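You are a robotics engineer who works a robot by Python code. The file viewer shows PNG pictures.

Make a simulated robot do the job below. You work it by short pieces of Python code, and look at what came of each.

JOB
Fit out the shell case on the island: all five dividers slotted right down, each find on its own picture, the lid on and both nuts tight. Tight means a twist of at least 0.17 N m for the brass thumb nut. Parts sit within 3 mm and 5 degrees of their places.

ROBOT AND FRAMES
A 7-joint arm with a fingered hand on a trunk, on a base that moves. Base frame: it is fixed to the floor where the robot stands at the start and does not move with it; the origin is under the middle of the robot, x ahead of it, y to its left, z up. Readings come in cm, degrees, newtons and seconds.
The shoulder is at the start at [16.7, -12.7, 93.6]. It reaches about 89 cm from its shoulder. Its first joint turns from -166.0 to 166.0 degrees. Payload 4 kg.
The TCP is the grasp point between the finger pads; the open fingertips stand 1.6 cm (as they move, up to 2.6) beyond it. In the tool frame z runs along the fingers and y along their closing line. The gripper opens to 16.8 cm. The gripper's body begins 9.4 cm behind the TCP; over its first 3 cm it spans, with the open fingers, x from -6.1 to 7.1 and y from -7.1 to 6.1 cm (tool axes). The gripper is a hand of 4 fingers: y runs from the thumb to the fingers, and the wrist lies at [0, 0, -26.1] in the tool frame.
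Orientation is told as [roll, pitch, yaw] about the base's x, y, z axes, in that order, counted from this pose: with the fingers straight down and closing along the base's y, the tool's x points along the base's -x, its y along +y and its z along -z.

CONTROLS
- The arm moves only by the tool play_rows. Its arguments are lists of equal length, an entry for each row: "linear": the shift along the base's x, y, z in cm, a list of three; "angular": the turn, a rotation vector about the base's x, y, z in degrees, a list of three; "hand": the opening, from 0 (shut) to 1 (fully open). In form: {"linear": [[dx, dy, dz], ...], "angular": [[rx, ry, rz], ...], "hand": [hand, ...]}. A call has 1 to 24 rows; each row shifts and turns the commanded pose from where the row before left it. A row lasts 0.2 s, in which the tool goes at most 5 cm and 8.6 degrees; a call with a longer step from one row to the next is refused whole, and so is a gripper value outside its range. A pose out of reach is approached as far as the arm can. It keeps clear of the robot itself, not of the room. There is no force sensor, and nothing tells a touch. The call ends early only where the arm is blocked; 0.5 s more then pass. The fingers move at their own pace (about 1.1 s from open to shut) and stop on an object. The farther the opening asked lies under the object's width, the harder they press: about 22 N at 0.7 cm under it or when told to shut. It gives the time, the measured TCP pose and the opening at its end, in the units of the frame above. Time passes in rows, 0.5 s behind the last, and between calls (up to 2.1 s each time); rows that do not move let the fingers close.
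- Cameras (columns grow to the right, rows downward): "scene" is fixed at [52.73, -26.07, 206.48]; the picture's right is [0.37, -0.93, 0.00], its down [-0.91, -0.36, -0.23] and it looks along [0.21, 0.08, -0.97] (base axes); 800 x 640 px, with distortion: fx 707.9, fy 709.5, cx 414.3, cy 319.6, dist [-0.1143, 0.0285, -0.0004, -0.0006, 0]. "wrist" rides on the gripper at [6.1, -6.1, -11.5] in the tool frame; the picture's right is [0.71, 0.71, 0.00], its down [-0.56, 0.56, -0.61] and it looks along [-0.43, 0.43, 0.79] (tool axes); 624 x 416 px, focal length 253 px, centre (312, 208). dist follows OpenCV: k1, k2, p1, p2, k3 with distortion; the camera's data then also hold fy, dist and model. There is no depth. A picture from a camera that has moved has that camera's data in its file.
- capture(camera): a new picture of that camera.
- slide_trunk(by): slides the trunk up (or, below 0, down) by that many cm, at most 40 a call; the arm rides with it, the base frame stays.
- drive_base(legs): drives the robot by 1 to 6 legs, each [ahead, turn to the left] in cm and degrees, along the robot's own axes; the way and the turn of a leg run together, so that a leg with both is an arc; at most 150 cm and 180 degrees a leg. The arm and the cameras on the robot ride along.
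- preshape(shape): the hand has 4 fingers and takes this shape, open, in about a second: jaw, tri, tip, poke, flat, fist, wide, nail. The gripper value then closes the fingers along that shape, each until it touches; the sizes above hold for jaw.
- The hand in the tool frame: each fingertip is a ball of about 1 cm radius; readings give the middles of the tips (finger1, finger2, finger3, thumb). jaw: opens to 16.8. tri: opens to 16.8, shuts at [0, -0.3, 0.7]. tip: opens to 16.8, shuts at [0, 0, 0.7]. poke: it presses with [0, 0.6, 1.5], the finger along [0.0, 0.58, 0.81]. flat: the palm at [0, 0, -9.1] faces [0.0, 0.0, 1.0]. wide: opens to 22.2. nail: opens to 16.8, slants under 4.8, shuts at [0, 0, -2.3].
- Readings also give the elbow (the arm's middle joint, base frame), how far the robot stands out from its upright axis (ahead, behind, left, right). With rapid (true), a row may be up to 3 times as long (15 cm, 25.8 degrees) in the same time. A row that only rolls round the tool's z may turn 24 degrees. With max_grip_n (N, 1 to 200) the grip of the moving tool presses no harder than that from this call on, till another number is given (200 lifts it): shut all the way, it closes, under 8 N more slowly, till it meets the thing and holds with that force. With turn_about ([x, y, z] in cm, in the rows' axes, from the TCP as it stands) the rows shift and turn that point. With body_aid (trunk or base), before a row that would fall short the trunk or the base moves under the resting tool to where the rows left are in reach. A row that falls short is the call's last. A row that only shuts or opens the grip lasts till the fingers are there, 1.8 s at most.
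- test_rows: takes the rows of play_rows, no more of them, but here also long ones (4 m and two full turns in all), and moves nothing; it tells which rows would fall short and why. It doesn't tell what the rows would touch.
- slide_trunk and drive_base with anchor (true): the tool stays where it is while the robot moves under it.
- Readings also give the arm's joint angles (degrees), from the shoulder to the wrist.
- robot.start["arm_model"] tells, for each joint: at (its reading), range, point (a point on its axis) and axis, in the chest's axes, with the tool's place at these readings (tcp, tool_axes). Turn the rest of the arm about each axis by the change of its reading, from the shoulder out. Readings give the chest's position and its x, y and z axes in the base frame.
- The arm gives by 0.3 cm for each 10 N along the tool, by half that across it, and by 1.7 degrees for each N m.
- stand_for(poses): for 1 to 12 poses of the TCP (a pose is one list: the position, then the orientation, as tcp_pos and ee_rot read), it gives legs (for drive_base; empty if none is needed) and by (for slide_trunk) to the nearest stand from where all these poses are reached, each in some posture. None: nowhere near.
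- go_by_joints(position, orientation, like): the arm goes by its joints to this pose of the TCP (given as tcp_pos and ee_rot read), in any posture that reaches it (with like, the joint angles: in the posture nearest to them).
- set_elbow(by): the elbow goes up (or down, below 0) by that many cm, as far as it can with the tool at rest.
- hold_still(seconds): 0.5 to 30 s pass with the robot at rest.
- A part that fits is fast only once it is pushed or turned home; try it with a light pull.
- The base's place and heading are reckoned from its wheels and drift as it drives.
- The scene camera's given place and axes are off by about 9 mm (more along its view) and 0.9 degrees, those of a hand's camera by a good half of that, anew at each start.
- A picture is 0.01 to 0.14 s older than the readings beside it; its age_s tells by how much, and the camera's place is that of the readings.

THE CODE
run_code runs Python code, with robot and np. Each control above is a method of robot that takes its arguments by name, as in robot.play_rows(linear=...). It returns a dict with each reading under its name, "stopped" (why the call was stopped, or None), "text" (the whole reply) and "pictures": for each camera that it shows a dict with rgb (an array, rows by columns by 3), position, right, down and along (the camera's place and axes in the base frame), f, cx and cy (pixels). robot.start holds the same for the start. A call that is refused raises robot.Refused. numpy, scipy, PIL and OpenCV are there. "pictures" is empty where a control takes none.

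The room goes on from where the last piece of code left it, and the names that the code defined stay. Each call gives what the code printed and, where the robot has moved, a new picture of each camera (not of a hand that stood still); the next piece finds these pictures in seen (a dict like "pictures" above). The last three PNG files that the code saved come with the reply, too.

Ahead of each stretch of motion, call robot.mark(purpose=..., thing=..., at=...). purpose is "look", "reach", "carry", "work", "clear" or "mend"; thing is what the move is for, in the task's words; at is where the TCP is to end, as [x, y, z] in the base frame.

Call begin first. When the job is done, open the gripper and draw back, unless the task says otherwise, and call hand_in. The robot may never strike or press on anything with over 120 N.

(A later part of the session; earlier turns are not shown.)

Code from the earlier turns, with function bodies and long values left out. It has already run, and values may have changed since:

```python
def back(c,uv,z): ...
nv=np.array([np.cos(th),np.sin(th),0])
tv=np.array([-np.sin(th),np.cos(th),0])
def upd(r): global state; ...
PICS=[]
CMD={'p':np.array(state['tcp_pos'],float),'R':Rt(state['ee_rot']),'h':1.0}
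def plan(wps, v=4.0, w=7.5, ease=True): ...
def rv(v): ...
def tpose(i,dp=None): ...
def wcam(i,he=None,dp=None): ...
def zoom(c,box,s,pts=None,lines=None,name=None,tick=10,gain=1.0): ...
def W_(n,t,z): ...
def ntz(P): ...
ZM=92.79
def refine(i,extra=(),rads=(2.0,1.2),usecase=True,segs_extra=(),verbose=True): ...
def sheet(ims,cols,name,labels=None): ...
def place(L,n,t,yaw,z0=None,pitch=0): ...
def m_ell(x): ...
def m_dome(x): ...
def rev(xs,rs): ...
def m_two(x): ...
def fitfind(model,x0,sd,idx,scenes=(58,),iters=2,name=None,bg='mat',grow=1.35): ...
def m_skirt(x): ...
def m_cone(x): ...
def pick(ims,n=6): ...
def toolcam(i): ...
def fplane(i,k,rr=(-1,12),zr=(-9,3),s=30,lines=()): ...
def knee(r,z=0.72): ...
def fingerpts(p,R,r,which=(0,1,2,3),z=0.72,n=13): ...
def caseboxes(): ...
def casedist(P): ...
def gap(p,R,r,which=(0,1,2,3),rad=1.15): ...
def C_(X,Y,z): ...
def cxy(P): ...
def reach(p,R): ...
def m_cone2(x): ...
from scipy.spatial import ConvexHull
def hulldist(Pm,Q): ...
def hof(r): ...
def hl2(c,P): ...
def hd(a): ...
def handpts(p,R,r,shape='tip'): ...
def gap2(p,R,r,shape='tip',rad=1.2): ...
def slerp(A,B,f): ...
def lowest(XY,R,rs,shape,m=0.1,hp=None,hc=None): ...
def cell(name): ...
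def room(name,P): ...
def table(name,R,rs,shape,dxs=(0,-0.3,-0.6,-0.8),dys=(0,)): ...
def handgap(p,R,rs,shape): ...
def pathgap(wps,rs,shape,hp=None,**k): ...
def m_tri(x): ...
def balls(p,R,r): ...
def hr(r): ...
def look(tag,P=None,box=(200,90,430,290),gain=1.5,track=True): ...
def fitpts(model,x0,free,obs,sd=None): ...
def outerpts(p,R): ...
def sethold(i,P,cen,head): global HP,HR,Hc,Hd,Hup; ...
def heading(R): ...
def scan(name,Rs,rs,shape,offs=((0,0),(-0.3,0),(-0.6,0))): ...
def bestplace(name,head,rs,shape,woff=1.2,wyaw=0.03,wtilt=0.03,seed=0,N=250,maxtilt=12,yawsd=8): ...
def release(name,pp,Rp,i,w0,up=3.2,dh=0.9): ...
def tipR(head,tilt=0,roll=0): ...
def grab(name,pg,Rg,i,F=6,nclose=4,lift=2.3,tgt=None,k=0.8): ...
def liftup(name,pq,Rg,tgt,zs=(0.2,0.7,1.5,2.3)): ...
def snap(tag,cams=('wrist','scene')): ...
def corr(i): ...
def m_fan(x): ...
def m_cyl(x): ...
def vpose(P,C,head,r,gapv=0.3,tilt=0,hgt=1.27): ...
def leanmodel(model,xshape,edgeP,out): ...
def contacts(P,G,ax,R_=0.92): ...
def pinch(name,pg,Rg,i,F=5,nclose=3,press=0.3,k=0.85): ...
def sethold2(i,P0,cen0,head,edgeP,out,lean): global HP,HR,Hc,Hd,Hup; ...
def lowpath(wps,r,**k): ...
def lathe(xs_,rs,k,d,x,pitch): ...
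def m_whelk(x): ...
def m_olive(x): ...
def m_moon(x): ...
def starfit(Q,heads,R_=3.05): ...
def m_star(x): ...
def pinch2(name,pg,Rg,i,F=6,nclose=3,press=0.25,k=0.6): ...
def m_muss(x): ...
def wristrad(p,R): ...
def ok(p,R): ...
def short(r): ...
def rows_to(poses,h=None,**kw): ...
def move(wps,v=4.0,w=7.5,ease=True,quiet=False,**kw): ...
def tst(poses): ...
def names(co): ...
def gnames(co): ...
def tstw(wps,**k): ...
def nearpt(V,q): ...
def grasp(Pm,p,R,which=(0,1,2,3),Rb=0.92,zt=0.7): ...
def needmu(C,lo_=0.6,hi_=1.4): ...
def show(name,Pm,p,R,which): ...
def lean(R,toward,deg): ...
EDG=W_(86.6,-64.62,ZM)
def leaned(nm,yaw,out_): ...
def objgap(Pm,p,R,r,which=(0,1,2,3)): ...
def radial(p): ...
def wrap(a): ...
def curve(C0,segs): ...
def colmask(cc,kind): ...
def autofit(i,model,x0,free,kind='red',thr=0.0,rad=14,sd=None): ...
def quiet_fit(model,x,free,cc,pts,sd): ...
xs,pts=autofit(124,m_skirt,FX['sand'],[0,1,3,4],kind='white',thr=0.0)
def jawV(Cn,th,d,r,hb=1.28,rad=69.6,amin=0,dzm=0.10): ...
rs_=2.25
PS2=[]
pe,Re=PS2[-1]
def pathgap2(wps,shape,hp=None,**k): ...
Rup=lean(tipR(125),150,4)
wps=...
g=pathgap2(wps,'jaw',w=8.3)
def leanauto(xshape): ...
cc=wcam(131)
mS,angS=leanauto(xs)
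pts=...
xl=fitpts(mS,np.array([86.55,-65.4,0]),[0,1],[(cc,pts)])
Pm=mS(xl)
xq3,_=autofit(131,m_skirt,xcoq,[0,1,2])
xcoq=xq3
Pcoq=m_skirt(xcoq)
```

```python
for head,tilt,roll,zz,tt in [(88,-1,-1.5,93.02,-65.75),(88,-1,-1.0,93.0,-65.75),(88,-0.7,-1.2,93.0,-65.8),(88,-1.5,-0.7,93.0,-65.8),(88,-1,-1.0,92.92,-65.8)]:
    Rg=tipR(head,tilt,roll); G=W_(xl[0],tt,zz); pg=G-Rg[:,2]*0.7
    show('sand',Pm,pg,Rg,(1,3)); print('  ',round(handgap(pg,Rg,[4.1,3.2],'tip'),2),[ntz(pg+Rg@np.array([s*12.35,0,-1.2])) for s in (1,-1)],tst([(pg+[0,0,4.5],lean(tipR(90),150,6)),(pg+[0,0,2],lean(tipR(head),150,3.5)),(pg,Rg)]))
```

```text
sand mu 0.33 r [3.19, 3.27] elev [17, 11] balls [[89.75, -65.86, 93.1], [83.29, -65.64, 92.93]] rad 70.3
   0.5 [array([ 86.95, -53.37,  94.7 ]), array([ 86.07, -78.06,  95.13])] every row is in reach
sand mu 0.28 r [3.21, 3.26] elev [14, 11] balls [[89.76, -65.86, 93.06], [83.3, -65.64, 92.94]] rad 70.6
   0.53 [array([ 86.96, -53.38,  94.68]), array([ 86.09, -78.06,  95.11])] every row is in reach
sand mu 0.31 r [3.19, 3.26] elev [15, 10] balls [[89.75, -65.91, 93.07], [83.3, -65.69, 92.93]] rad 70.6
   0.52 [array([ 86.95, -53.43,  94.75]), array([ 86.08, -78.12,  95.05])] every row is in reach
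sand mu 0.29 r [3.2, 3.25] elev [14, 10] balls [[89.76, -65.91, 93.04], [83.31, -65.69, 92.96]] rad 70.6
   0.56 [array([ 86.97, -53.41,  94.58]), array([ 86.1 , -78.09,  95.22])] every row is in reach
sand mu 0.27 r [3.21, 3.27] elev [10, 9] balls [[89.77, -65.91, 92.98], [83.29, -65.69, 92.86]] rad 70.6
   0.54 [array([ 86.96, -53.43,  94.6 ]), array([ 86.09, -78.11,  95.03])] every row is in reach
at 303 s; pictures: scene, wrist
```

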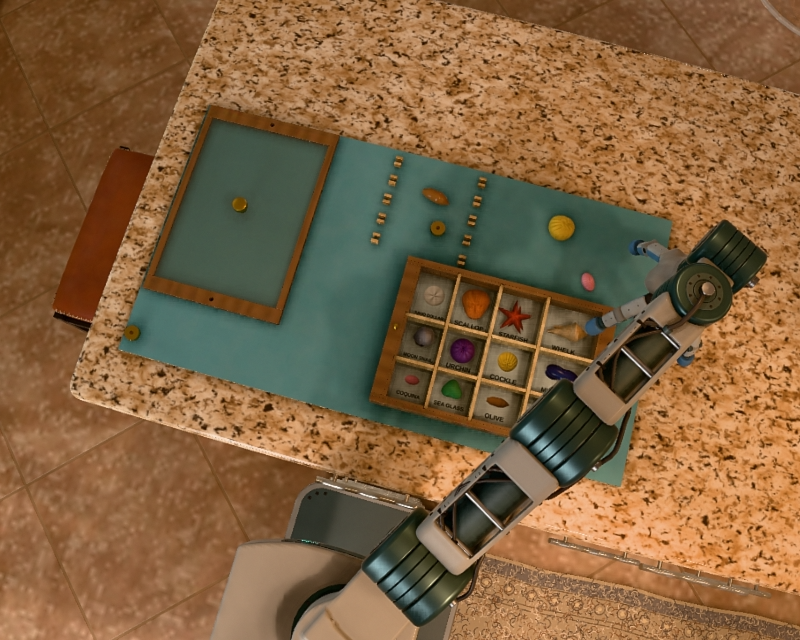

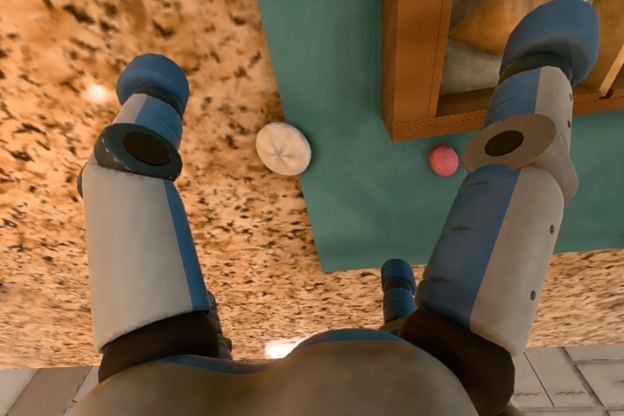

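```python
Rg=tipR(88.5,-1,-1.2); G=W_(xl[0],-65.83,93.04); pg=G-Rg[:,2]*0.7
robot.mark(purpose='reach',thing='sand dollar',at=pg.round(1).tolist())
ho=hr(4.0)
wps=[(pg+[0,0,5.2]+tv*0.8,lean(tipR(95),150,5),hr(5.0)),(pg+[0,0,3.6]+nv*0.1,lean(tipR(87),150,4.5),ho,1.4),(pg+[0,0,1.7]+nv*0.1,lean(tipR(88),150,3),ho,1.3)]
g=pathgap2(wps,'tip',w=8); print(g,tstw(wps,w=8)); assert min(g)>0.35
move(wps,w=8)
i=look('sand pre2',Pm,box=(220,90,420,270),gain=1.1)
```

```text
[1.0, 0.7, 0.4, 0.1, -0.0, 0.5, 0.7, 0.6] (8, 'every row is in reach')
Traceback (most recent call last):
  File "code227", line 5, in <module>
    g=pathgap2(wps,'tip',w=8); print(g,tstw(wps,w=8)); assert min(g)>0.35
                                                              ^^^^^^^^^^^
AssertionError
at 303 s; pictures: scene, wrist
```

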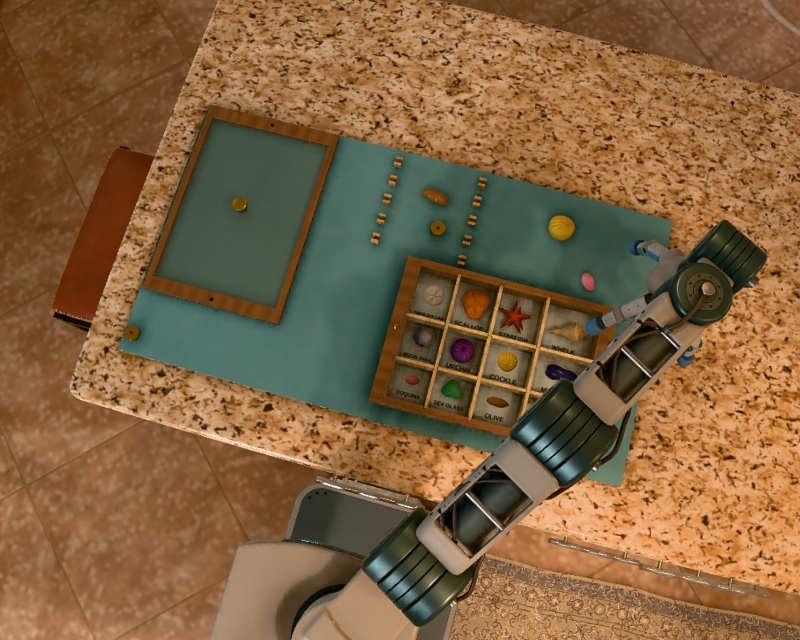

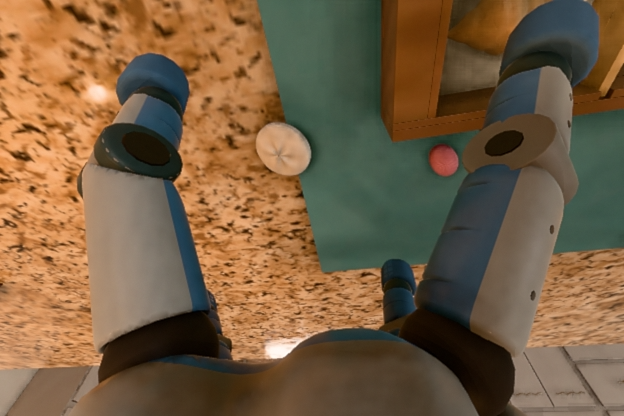

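```python
wps=[(pg+[0,0,6.0]+tv*0.9,lean(tipR(93),150,5.5),hr(5.0)),(pg+[0,0,4.2]+nv*0.1,lean(tipR(87),150,4.8),ho,1.6),(pg+[0,0,1.7]+nv*0.1,lean(tipR(88),150,3),ho,1.5)]
g=pathgap2(wps,'tip',w=8); print(g,tstw(wps,w=8)); assert min(g)>0.35
move(wps,w=8)
i=look('sand pre2',Pm,box=(220,90,420,270),gain=1.1)
```

```text
[1.1, 1.0, 0.9, 0.8, 0.7, 0.7, 0.7, 0.6] (8, 'every row is in reach')
t 304.9 tcp [92.9, -56.31, 95.27] [2.7, -1.2, -85.9] err [-0.15  0.09 -0.17] [ 0.2 -0.   0.1] grip 6.14 q [27.0, 5.3, 60.4, 35.0, -2.4, 81.6, -28.6] chest z 110.58
pose corr [ 0.021  0.021  0.007 -0.038  0.092 -0.088] edges 6 matches 92 [0.3, 0.13]
132 tcp [ 86.61 -65.75  95.26] cmd [ 86.64 -65.82  95.44] [[12.28, 0.05, -1.2], [0.0, 3.81, 0.59], [-12.22, 0.01, -1.21], [-0.03, -3.67, 0.61]] 6.14
at 305 s; pictures: scene, wrist, a.png
```

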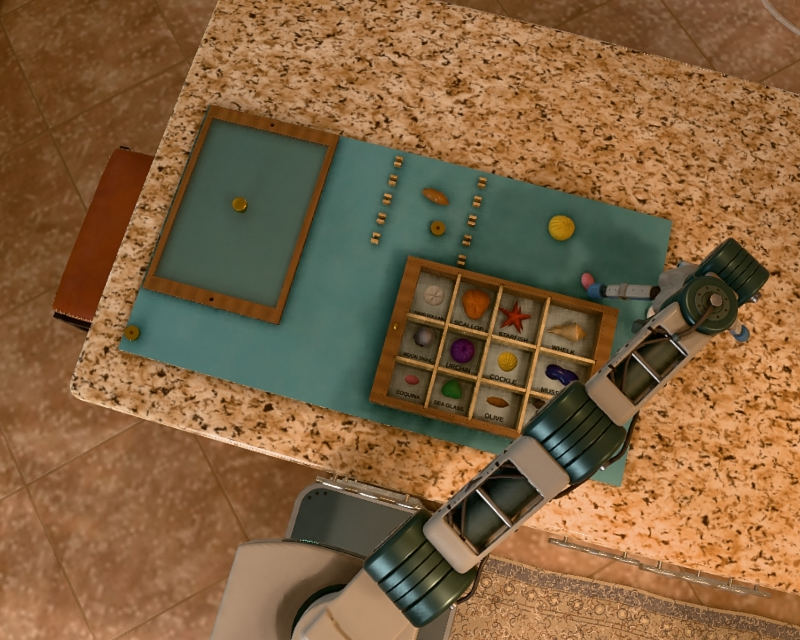

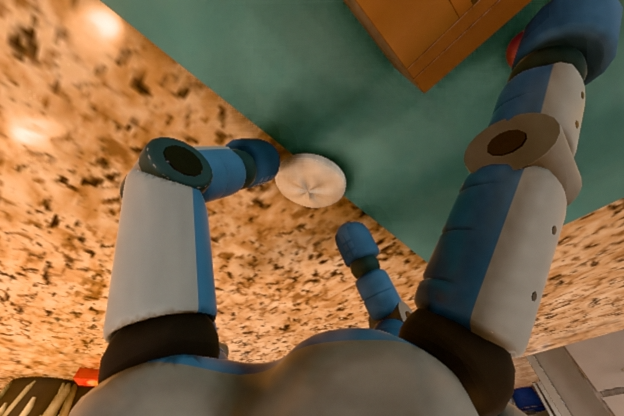

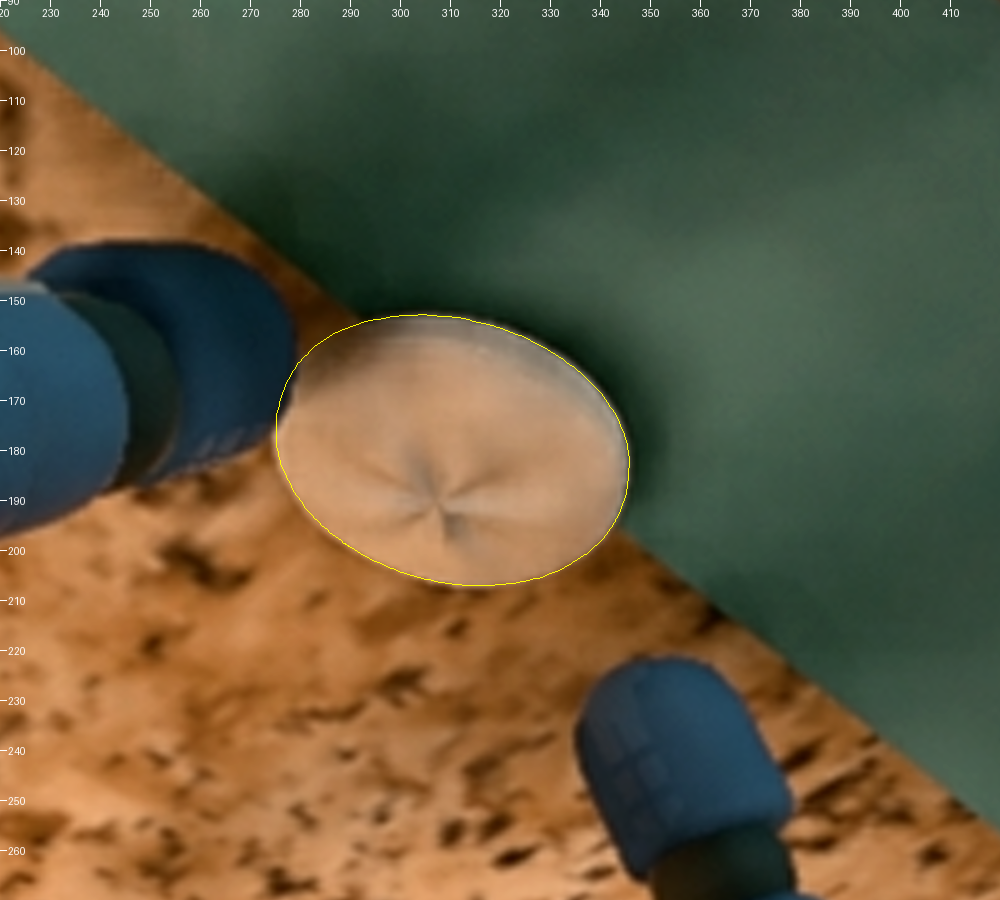

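```python
def sinkpinch(name,pg,Rg,i,F=6,nclose=4,press=0.08,k=0.6,P_=None):
    pq=pg+corr(i)*k; Ra=CMD['R'].copy(); pa=CMD['p'].copy()
    rows_to([(pa+(pq-pa)*f,slerp(Ra,Rg,f)) for f in (0.45,0.85,1.0)])
    snap('at '+name); j=len(PICS)-1; refine(j,verbose=False); e=pg-tpose(j)[0]; print(j,'off by',ntz(-e),PICS[j]['state']['fingertips'])
    e=np.clip(e,-0.2,0.2); e[abs(e)<0.05]=0; pq=pq+e
    rows_to([(pq,Rg,0.0)]*nclose+([(pq-[0,0,press],Rg,0.0)] if press else []),max_grip_n=F)
    return pq
pq=sinkpinch('sand',pg,Rg,132)
i=look('sand grip',Pm,box=(220,90,420,270),gain=1.1)
```

```text
t 305.8 tcp [92.95, -56.43, 93.78] [1.4, -0.9, -85.4] err [-0.02  0.02 -0.07] [ 0.1 -0.2  0.1] grip 6.11 q [27.4, 4.3, 63.6, 31.9, 0.4, 82.8, -31.2] chest z 110.59
133 off by [-0.07  0.04  0.08] [[12.28, 0.05, -1.2], [0.03, 4.01, 0.48], [-12.37, 0.02, -1.27], [-0.04, -3.87, 0.62]]
t 307.3 tcp [92.87, -56.45, 93.83] [0.9, -0.9, -85.7] err [-0.18 -0.    0.14] [ 0.1  0.3 -0.2] grip 4.59 q [27.6, 3.7, 64.7, 30.2, 1.8, 83.9, -32.2] chest z 110.58
pose corr [-0.004  0.061 -0.026  0.037 -0.072  0.041] edges 3 matches 74 [0.04, 0.16]
134 tcp [ 86.44 -65.77  93.73] cmd [ 86.64 -65.86  93.69] [[12.1, -0.14, -0.99], [-0.04, 3.01, 0.56], [-12.24, 0.02, -1.06], [0.0, -3.11, 0.56]] 4.59
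at 307 s; pictures: scene, wrist, a.png
```

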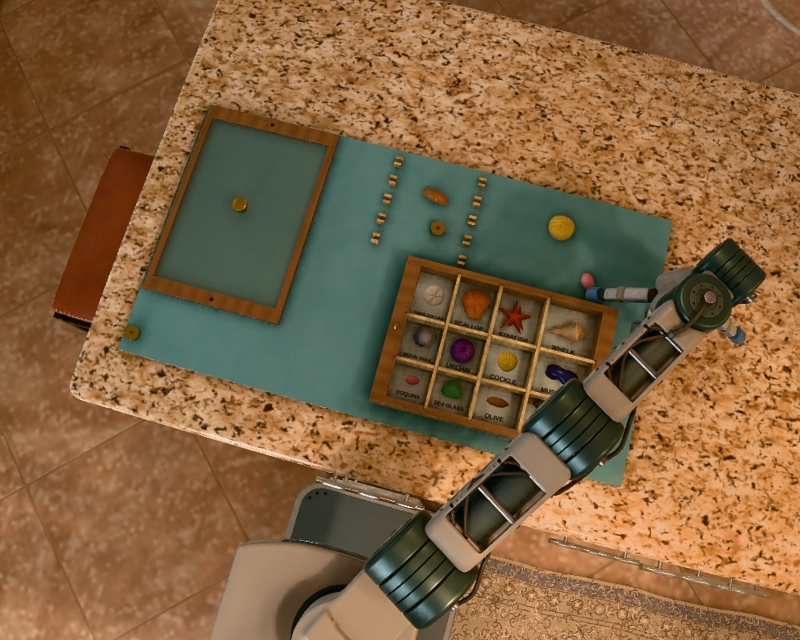

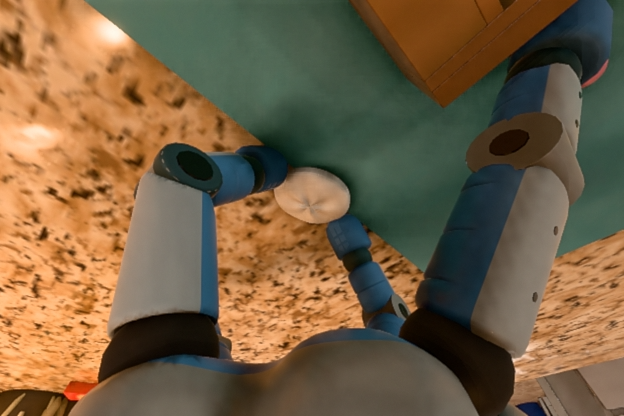

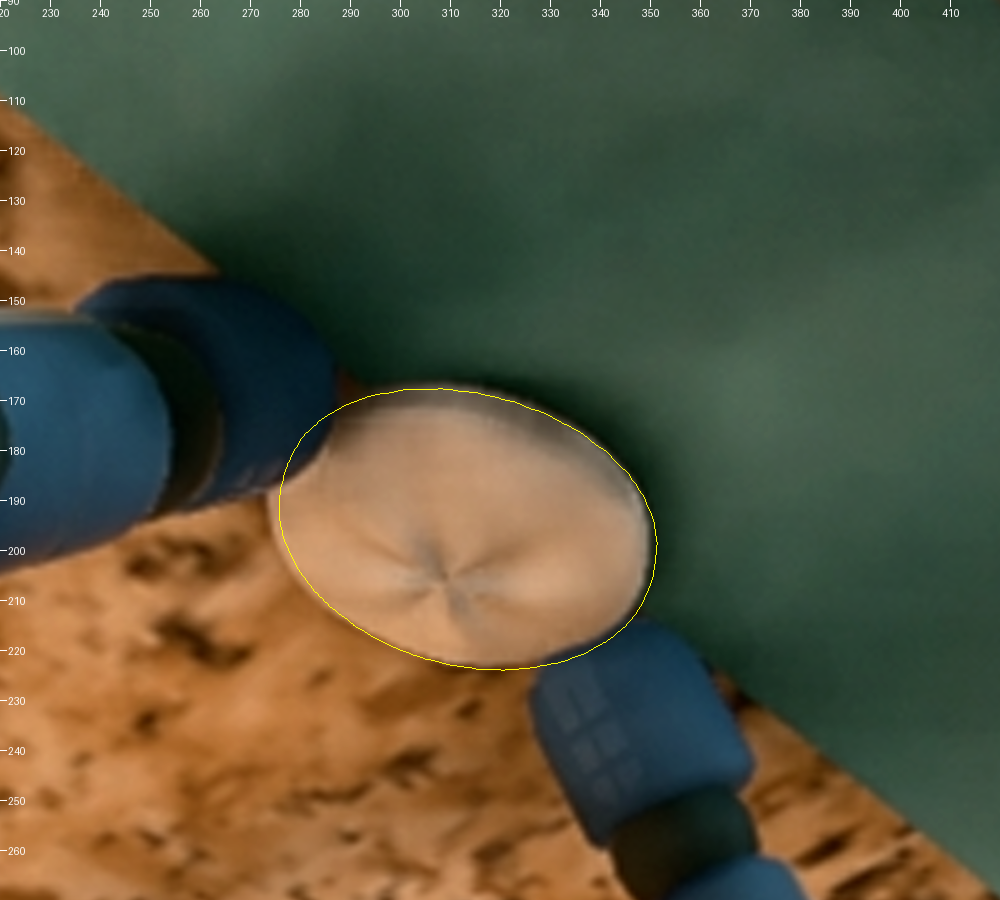

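```python
x_=xs.copy(); x_[:3]=[86.48,-65.5,0]
sethold2(134,m_skirt(x_),W_(86.48,-65.5,0),90,EDG,-tv,17.2)
opts={}
for head in (30,45,60,90,135):
    opts[head]=bestplace('sand',head,[3.1,3.55],'tip',N=160,wyaw=0.002,yawsd=8)
    print('   ',tst([(W_(84,-55,102),tipR(88,-3,-5)),(opts[head][0]+[0,0,3],opts[head][1]),opts[head]]))
```

```text
sand x [21.07 -1.02  0.09 -0.05 -0.06] heading 51 eul [   2.  -19. -125.] tcp [ 7.34 11.86 98.14] drop 3.34 room [2.11 1.06 0.44 0.88] cost 3.50
    every row is in reach
sand x [ 8.29 -1.3  -1.41 -0.11 -0.07] heading 53 eul [   4.  -18. -123.] tcp [ 7.23 11.85 98.05] drop 3.26 room [2.05 1.13 0.44 0.89] cost 3.38
    every row is in reach
sand x [-2.56 -1.55 -5.31 -0.17 -0.08] heading 58 eul [   7.  -16. -120.] tcp [ 7.09 11.84 97.89] drop 3.10 room [1.98 1.2  0.42 0.91] cost 3.36
    every row is in reach
sand x [-0.61 -0.93 -4.03  0.01  0.03] heading 89 eul [  6. -19. -87.] tcp [ 7.26 11.93 98.24] drop 3.46 room [2.16 1.01 0.54 0.8 ] cost 3.58
    every row is in reach
sand x [-6.09  0.57 -0.45 -0.07  0.04] heading 129 eul [  2. -18. -47.] tcp [ 7.23 11.86 98.33] drop 3.53 room [2.09 1.09 0.53 0.79] cost 3.58
    every row is in reach
at 307 s; pictures: scene, wrist
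```

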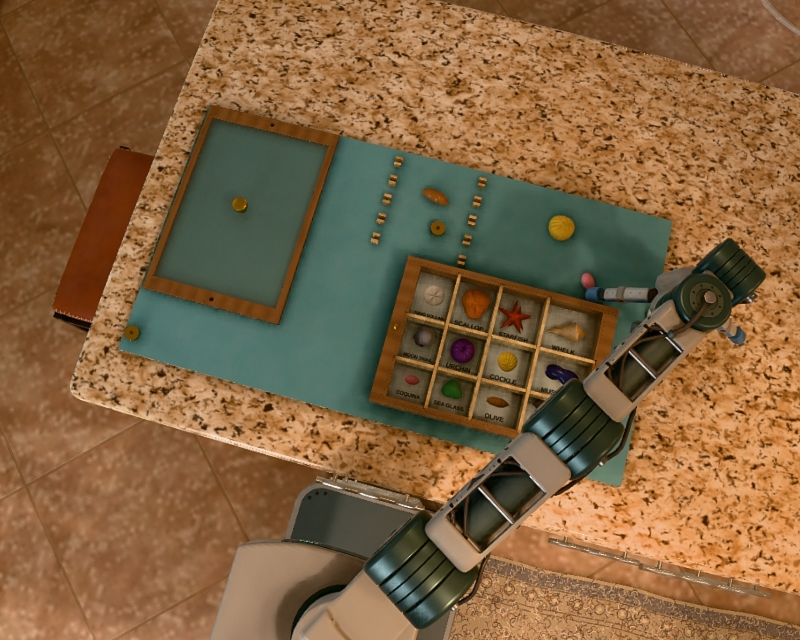

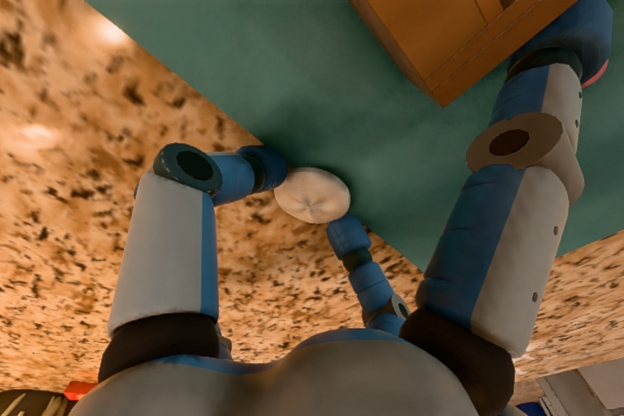

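```python
pp,Rp=opts[45]
robot.mark(purpose='carry',thing='sand dollar',at=pp.round(1).tolist())
def edgelift(pq,Rg,head=87.5):
    return [(pq+[0,0,0.15],Rg,0.0),(pq+[0,0,0.6],slerp(Rg,lean(tipR(head),150,3),0.6),0.0),(pq+[0,0,1.4],lean(tipR(head),150,3.3),0.0),(pq+[0,0,2.6],lean(tipR(head-0.5),150,4.5),0.0)]
L_=edgelift(pq,Rg); print([round(handgap(p_,R_,[3.1],'tip'),2) for p_,R_,_ in L_])
rows_to(L_)
i=look('sand lifted','held',box=(220,90,420,270),gain=1.1)
```

```text
[np.float64(0.56), np.float64(0.61), np.float64(0.69), np.float64(0.84)]
t 308.6 tcp [92.85, -56.45, 96.33] [4.0, -1.9, -86.8] err [-0.2  -0.   -0.04] [0.1 0.  0.3] grip 3.78 q [25.9, 6.8, 56.4, 40.6, -2.1, 78.6, -28.4] chest z 110.58
pose corr [-0.018  0.077 -0.033  0.021  0.009 -0.041] edges 6 matches 96 [0.1, 0.13]
135 tcp [ 86.48 -65.77  96.25] cmd [ 86.64 -65.86  96.37] [[10.96, -0.05, -0.19], [0.02, 2.28, 0.47], [-11.01, 0.01, -0.17], [0.01, -2.57, 0.45]] 3.78
at 310 s; pictures: scene, wrist, a.png
```

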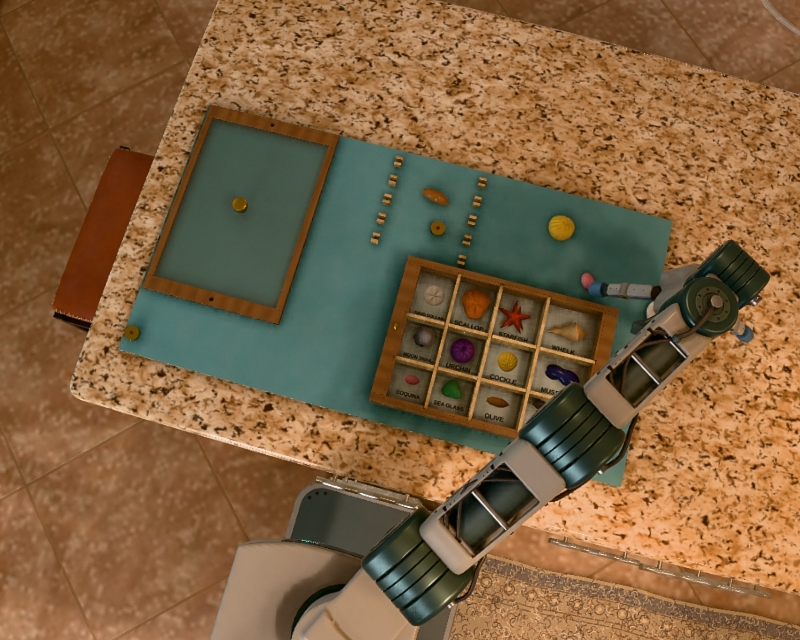

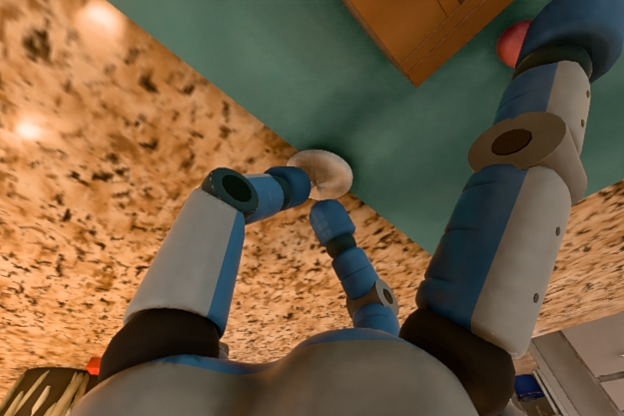

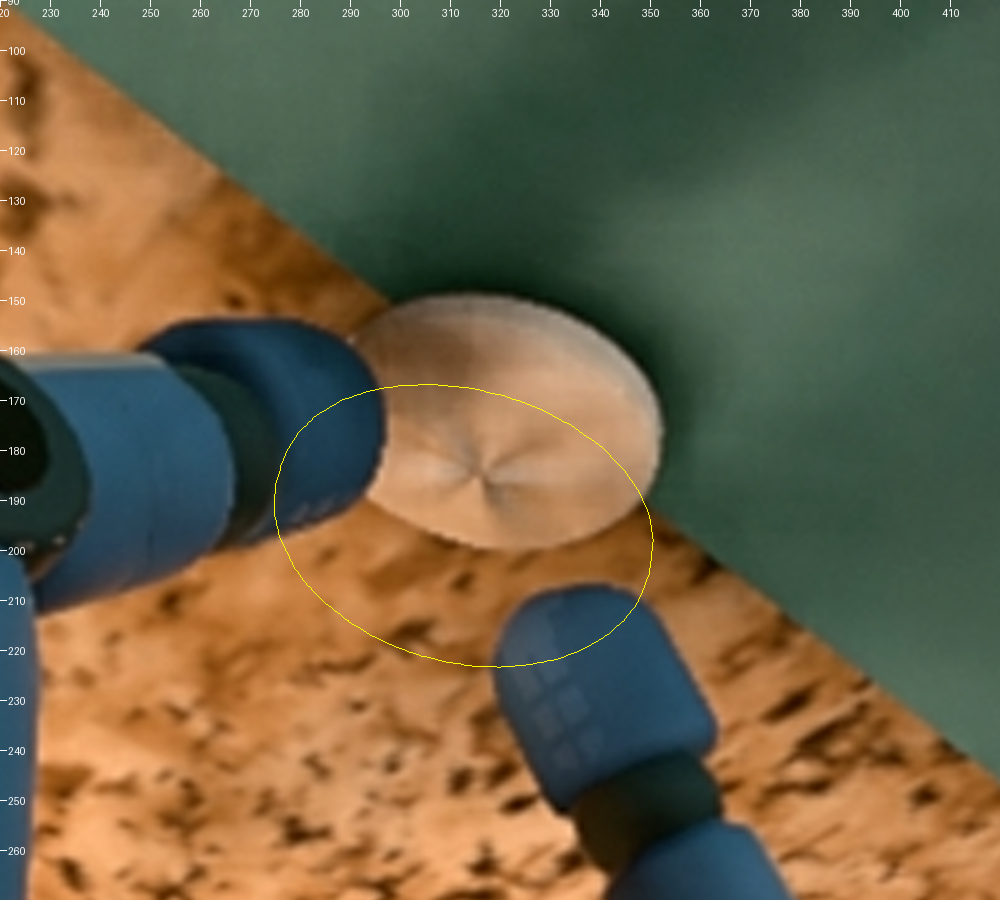

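```python
cc=wcam(135)
pts=[(291,157.5),(300,151),(314,148),(328,150.5),(341,157),(350,167),(352.5,177),(348,190),(338,197.5),(324,200),(308,197),(295,190)]
mfree=leanmodel(m_skirt,xs,EDG,-tv)
xa=fitpts(mfree,np.array([86.5,-64.8,0,5]),[0,1,3],[(cc,pts)]); print(xa)
xb=fitpts(m_skirt,np.r_[86.5,-64.5,0,xs[3:]],[0,1],[(cc,pts)])
xc=fitpts(mS,np.array([86.55,-65.4,0]),[0,1],[(cc,pts)]); print(angS(xc))
zoom(cc,(270,130,370,220),8,lines=[(hl2(cc,mfree(xa)),'yellow'),(hl2(cc,m_skirt(xb)),'cyan'),(hl2(cc,mS(xc)),'red'),([W_(80,-64.65,ZM),W_(95,-64.65,ZM)],'white')],name='a.png',gain=1.2)
ims=[zoom(wcam(k),(250,130,380,250),4,gain=1.3) for k in (133,134,135)]
sheet(ims,3,'b.png')
```

```text
[ 87.06 -65.26   0.  ] [-0.7 -0.   0.5  0.1 -0.  -0.3 -0.2 -0.2  0.2  0.  -0.3 -0.   0.  -0.   0.2]
[ 87.06458929 -65.26038473   0.          17.25242849]
[ 87.02 -65.25   0.  ] [-0.1 -0.7 -2.4 -4.1 -4.  -1.6 -0.1  0.1 -1.3 -4.2 -6.4 -5.5  0.  -0. ]
[ 87.07 -65.26   0.  ] [-0.7  0.   0.7  0.5  0.4 -0.1 -0.3 -0.2  0.4  0.4  0.3  0.6  0.   0. ]
18.72119903564453
at 310 s; pictures: a.png, b.png
```

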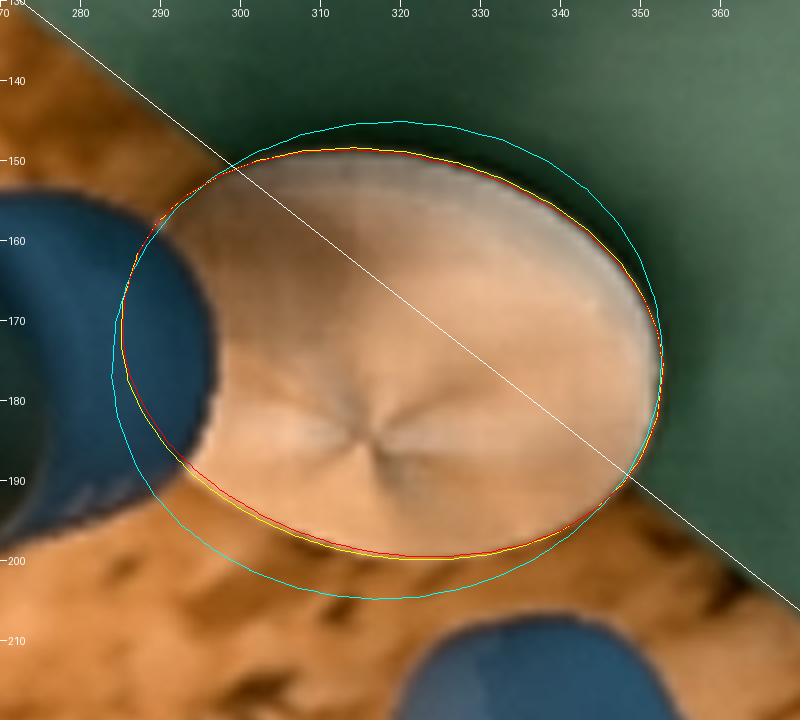

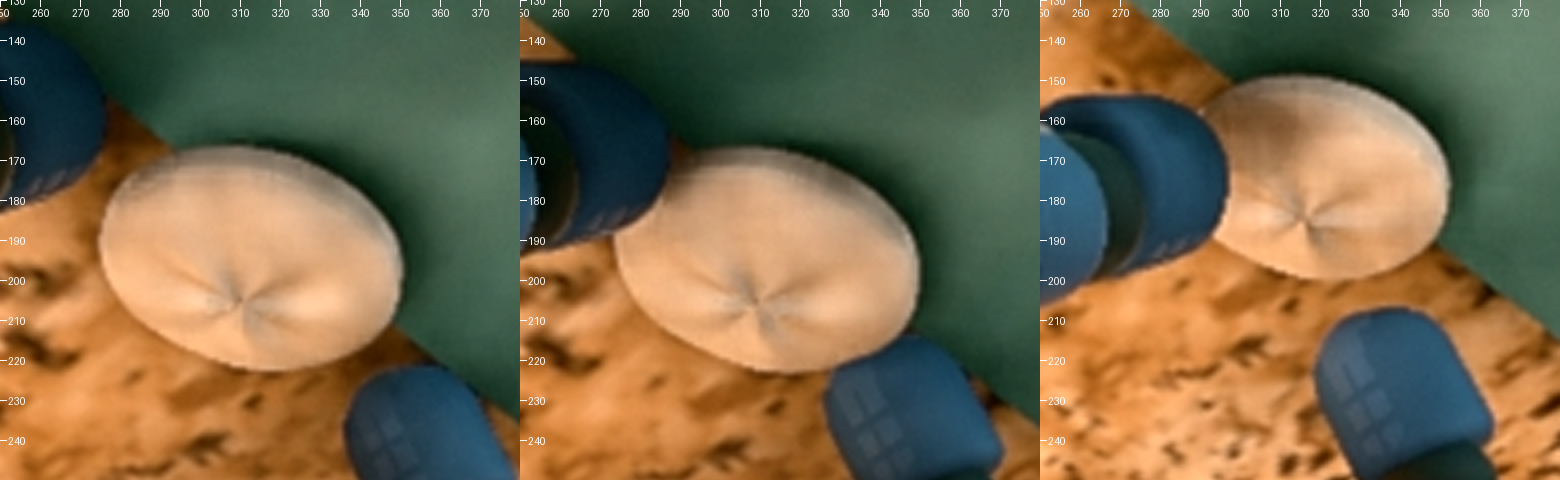

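```python
xl=xc.copy(); Pm=mS(xl)
Rg=tipR(89,-1.2,-0.9); G=W_(86.7,-65.76,92.93); pg=G-Rg[:,2]*0.7
show('sand',Pm,pg,Rg,(1,3)); print(round(handgap(pg,Rg,[4.3,3.2],'tip'),2),objgap(Pcoq,pg,Rg,12.35,(0,)))
robot.mark(purpose='mend',thing='sand dollar',at=pg.round(1).tolist())
ho=hr(4.3); pa=CMD['p'].copy(); Ra=CMD['R'].copy(); pq=pg+corr(135)*0.5
rows_to([(pa+(pq-pa)*f,slerp(Ra,Rg,f),ho) for f in (0.02,0.12,0.4,0.75,0.95,1.0)])
snap('at sand'); j=len(PICS)-1; refine(j,verbose=False); e=pg-tpose(j)[0]; print(j,'off by',ntz(-e),PICS[j]['state']['fingertips'])
cc=wcam(j); zoom(cc,(220,90,420,270),5,lines=[(hl2(cc,Pm),'yellow')],name='a.png',gain=1.1)
```

```text
sand mu 0.29 r [3.57, 2.87] elev [10, 10] balls [[90.27, -65.82, 92.99], [83.84, -65.71, 92.88]] rad 70.7
0.54 0.03
t 311.3 tcp [92.94, -56.33, 93.77] [0.9, -0.9, -85.0] err [-0.23  0.03  0.08] [0.3 0.  0. ] grip 6.6 q [28.0, 2.8, 65.9, 27.8, 4.2, 85.1, -34.6] chest z 110.59
136 off by [-0.12 -0.01  0.16] [[12.47, -0.03, -1.23], [-0.04, 4.3, 0.65], [-12.37, 0.0, -1.41], [0.0, -4.36, 0.7]]
at 311 s; pictures: scene, wrist, a.png
```

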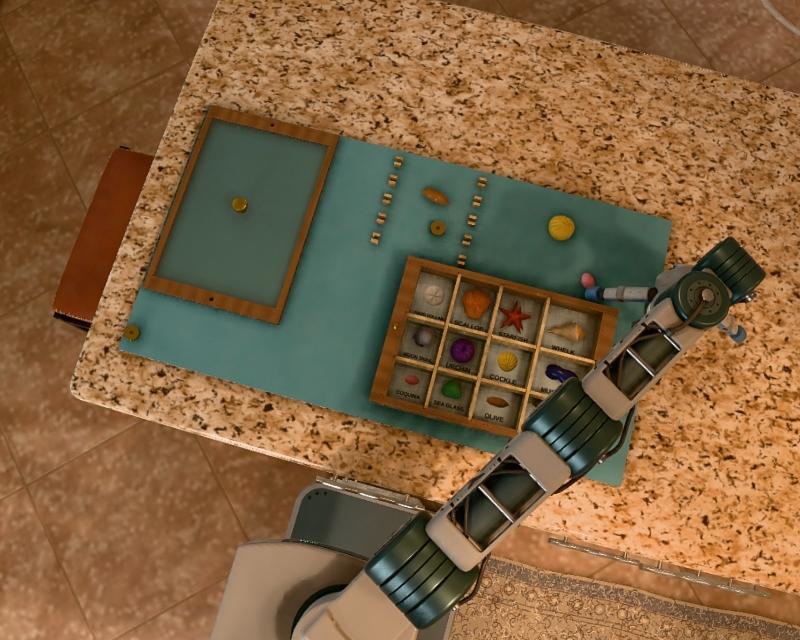

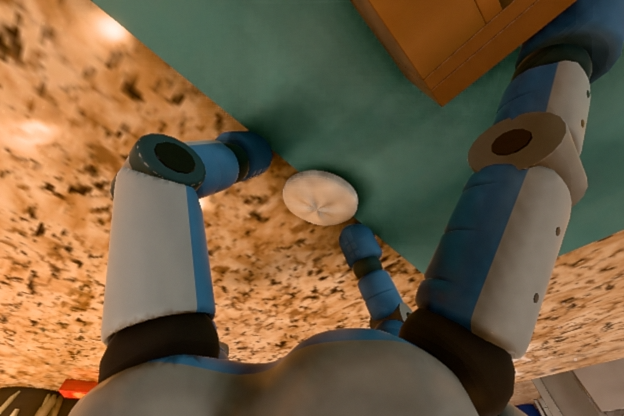

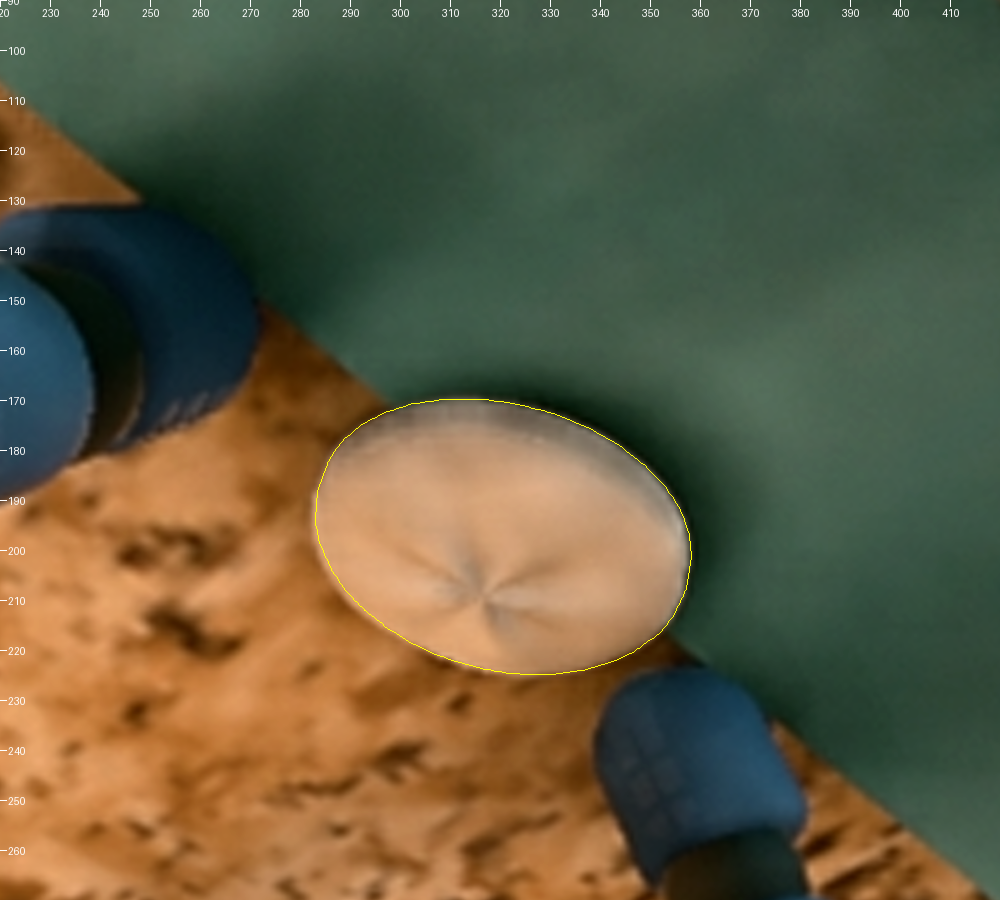

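```python
pq=CMD['p']+nv*0.1
rows_to([(pq+[0,0,0.06],Rg,0.0)]*2+[(pq,Rg,0.0)]*2+[(pq-[0,0,0.12],Rg,0.0),(pq-[0,0,0.25],Rg,0.0),(pq-[0,0,0.35],Rg,0.0),(pq-[0,0,0.35],Rg,0.0)],max_grip_n=6)
i=look('sand grip2',Pm,box=(220,90,420,270),gain=1.1)
```

```text
t 313.4 tcp [92.89, -56.31, 93.72] [0.6, -0.8, -85.1] err [-0.38  0.04  0.38] [ 0.4  0.3 -0.1] grip 4.26 q [28.2, 2.2, 66.7, 26.4, 5.7, 85.9, -35.6] chest z 110.65
pose corr [-0.043  0.016  0.033 -0.091 -0.024 -0.015] edges 5 matches 74 [0.08, 0.16]
137 tcp [ 86.49 -65.66  93.74] cmd [ 86.87 -65.79  93.34] [[10.98, -0.07, -0.23], [0.02, 2.78, 0.67], [-10.98, 0.0, -0.23], [0.0, -3.2, 0.68]] 4.26
at 313 s; pictures: scene, wrist, a.png
```

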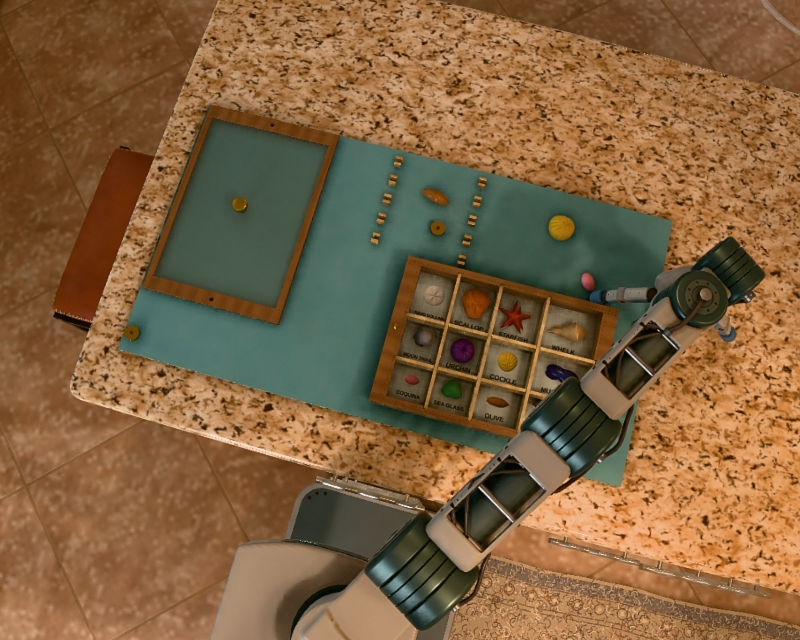

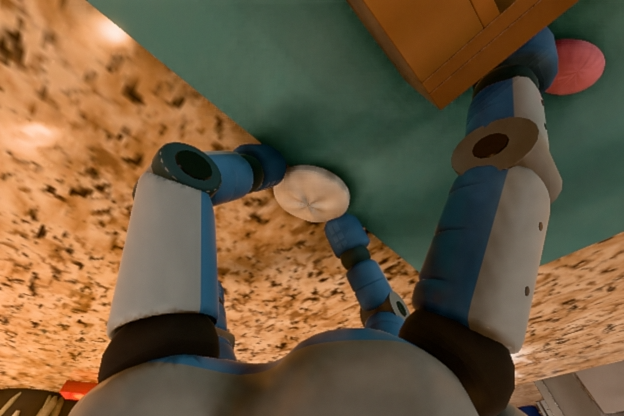

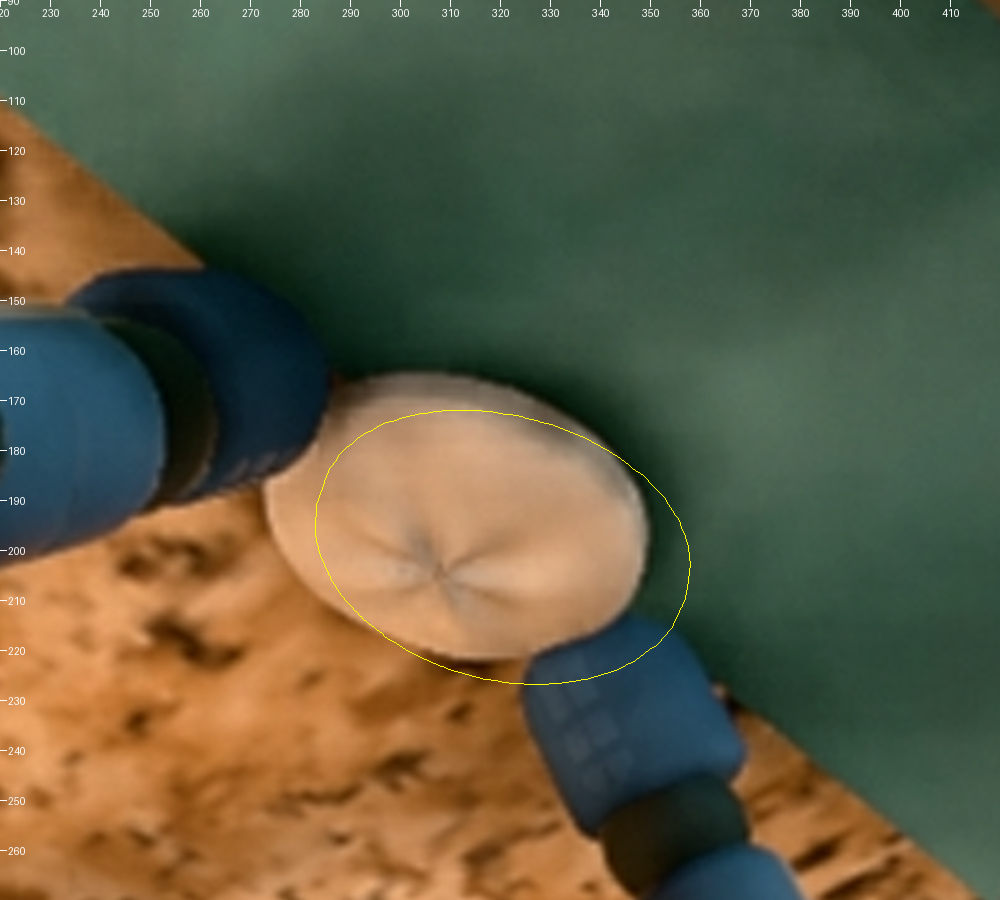

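```python
cc=wcam(137)
pts=[(287,168),(295,165.3),(305,164),(320,167),(334,174.5),(345,185),(349.7,196),(347.5,208),(324,221),(316,222),(300,219),(285,211),(276,200),(273,189)]
xa=fitpts(mfree,np.array([86.4,-65.3,0,17]),[0,1,3],[(cc,pts)]); print(xa)
xc=fitpts(mS,np.array([86.4,-65.3,0]),[0,1],[(cc,pts)]); print(angS(xc))
for k,P_ in ((137,mfree(xa)),(134,mS(np.array([86.46,-65.5,0])))):
    p_,R_=tpose(k); V=P_[ConvexHull(P_).vertices]
    for f in (1,3):
        q=p_+R_@np.array(PICS[k]['state']['fingertips'][f]); cp=nearpt(V,q); d=q-cp
        print(k,'ball',ntz(q),'contact',ntz(cp),'dist %.2f'%np.linalg.norm(d),'dir',ntz(d/np.linalg.norm(d)),'edge dist %.2f'%np.hypot(ntz(q)[1]+64.68,q[2]-ZM))
print([ntz(back(cc,uv,ZM)) for uv in [(222,112),(261,143),(375,235),(415,268)]])
zoom(cc,(250,130,380,250),7,lines=[(hl2(cc,mfree(xa)),'yellow')],name='a.png',gain=1.3)
```

```text
[ 86.34 -65.34   0.  ] [-0.3  0.   0.5  0.1 -0.6 -0.3  0.4  0.7 -0.8 -0.1  0.   0.5  0.2  0.1 -0.  -0.   0. ]
[ 86.34445091 -65.33867394   0.          17.16869633]
[ 86.35 -65.34   0.  ] [-0.4  0.1  0.7  0.4 -0.2 -0.   0.5  0.8 -0.5  0.2  0.5  0.9  0.5  0.2 -0.  -0. ]
18.18561553955078
137 ball [ 89.28 -65.71  93.1 ] contact [ 88.67 -65.58  92.87] dist 0.66 dir [ 0.92 -0.19  0.34] edge dist 1.07
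137 ball [ 83.3  -65.61  93.02] contact [ 84.01 -65.5   92.88] dist 0.74 dir [-0.97 -0.15  0.19] edge dist 0.96
134 ball [ 89.45 -65.91  93.22] contact [ 88.78 -65.72  92.83] dist 0.80 dir [ 0.84 -0.23  0.49] edge dist 1.30
134 ball [ 83.34 -65.69  93.11] contact [ 84.12 -65.57  92.87] dist 0.83 dir [-0.95 -0.15  0.28] edge dist 1.06
[array([ 79.7 , -64.69,  92.79]), array([ 82.04, -64.66,  92.79]), array([ 91.9 , -64.63,  92.79]), array([ 97.15, -64.66,  92.79])]
at 313 s; pictures: a.png
```

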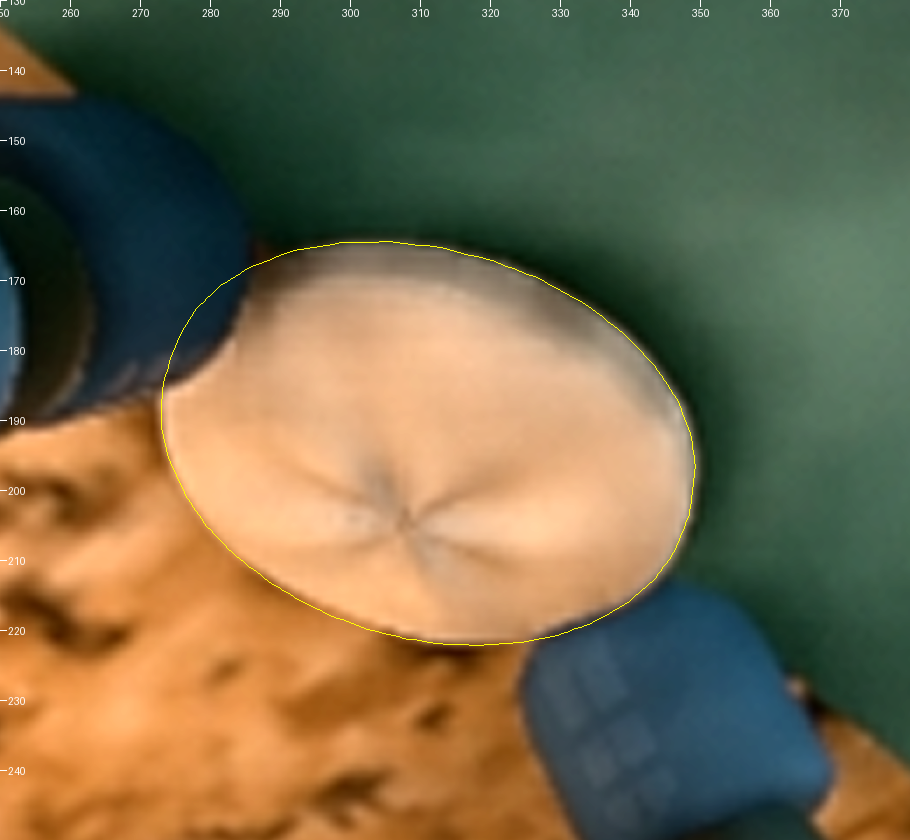

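```python
x_=xs.copy(); x_[:3]=[86.34,-65.34,0]
sethold2(137,m_skirt(x_),W_(86.34,-65.34,0),90,EDG,-tv,17.2)
robot.mark(purpose='carry',thing='sand dollar',at=pp.round(1).tolist())
pq2=pq-nv*0.2
rows_to([(pq2+nv*0.1-[0,0,0.1],Rg,0.0),(pq2+[0,0,0.2],slerp(Rg,lean(tipR(88.5),150,2.5),0.3),0.0),(pq2+[0,0,0.6],slerp(Rg,lean(tipR(88.5),150,2.5),0.6),0.0),(pq2+[0,0,1.2],lean(tipR(88.2),150,2.6),0.0)])
i=look('sand lifted2','held',box=(220,90,420,270),gain=1.1)
```

```text
t 314.7 tcp [93.06, -56.37, 94.75] [2.4, -1.0, -85.6] err [-0.01  0.   -0.14] [ 0.2 -0.1  0.2] grip 4.21 q [26.9, 5.4, 61.2, 34.4, -2.8, 81.8, -28.5] chest z 110.71
pose corr [-0.064  0.001  0.036 -0.007 -0.011 -0.124] edges 3 matches 83 [0.13, 0.13]
138 tcp [ 86.59 -65.75  94.82] cmd [ 86.67 -65.79  94.89] [[9.89, 0.0, 0.43], [0.02, 2.78, 0.67], [-9.76, 0.04, 0.49], [0.0, -3.2, 0.68]] 4.21
at 315 s; pictures: scene, wrist, a.png
```

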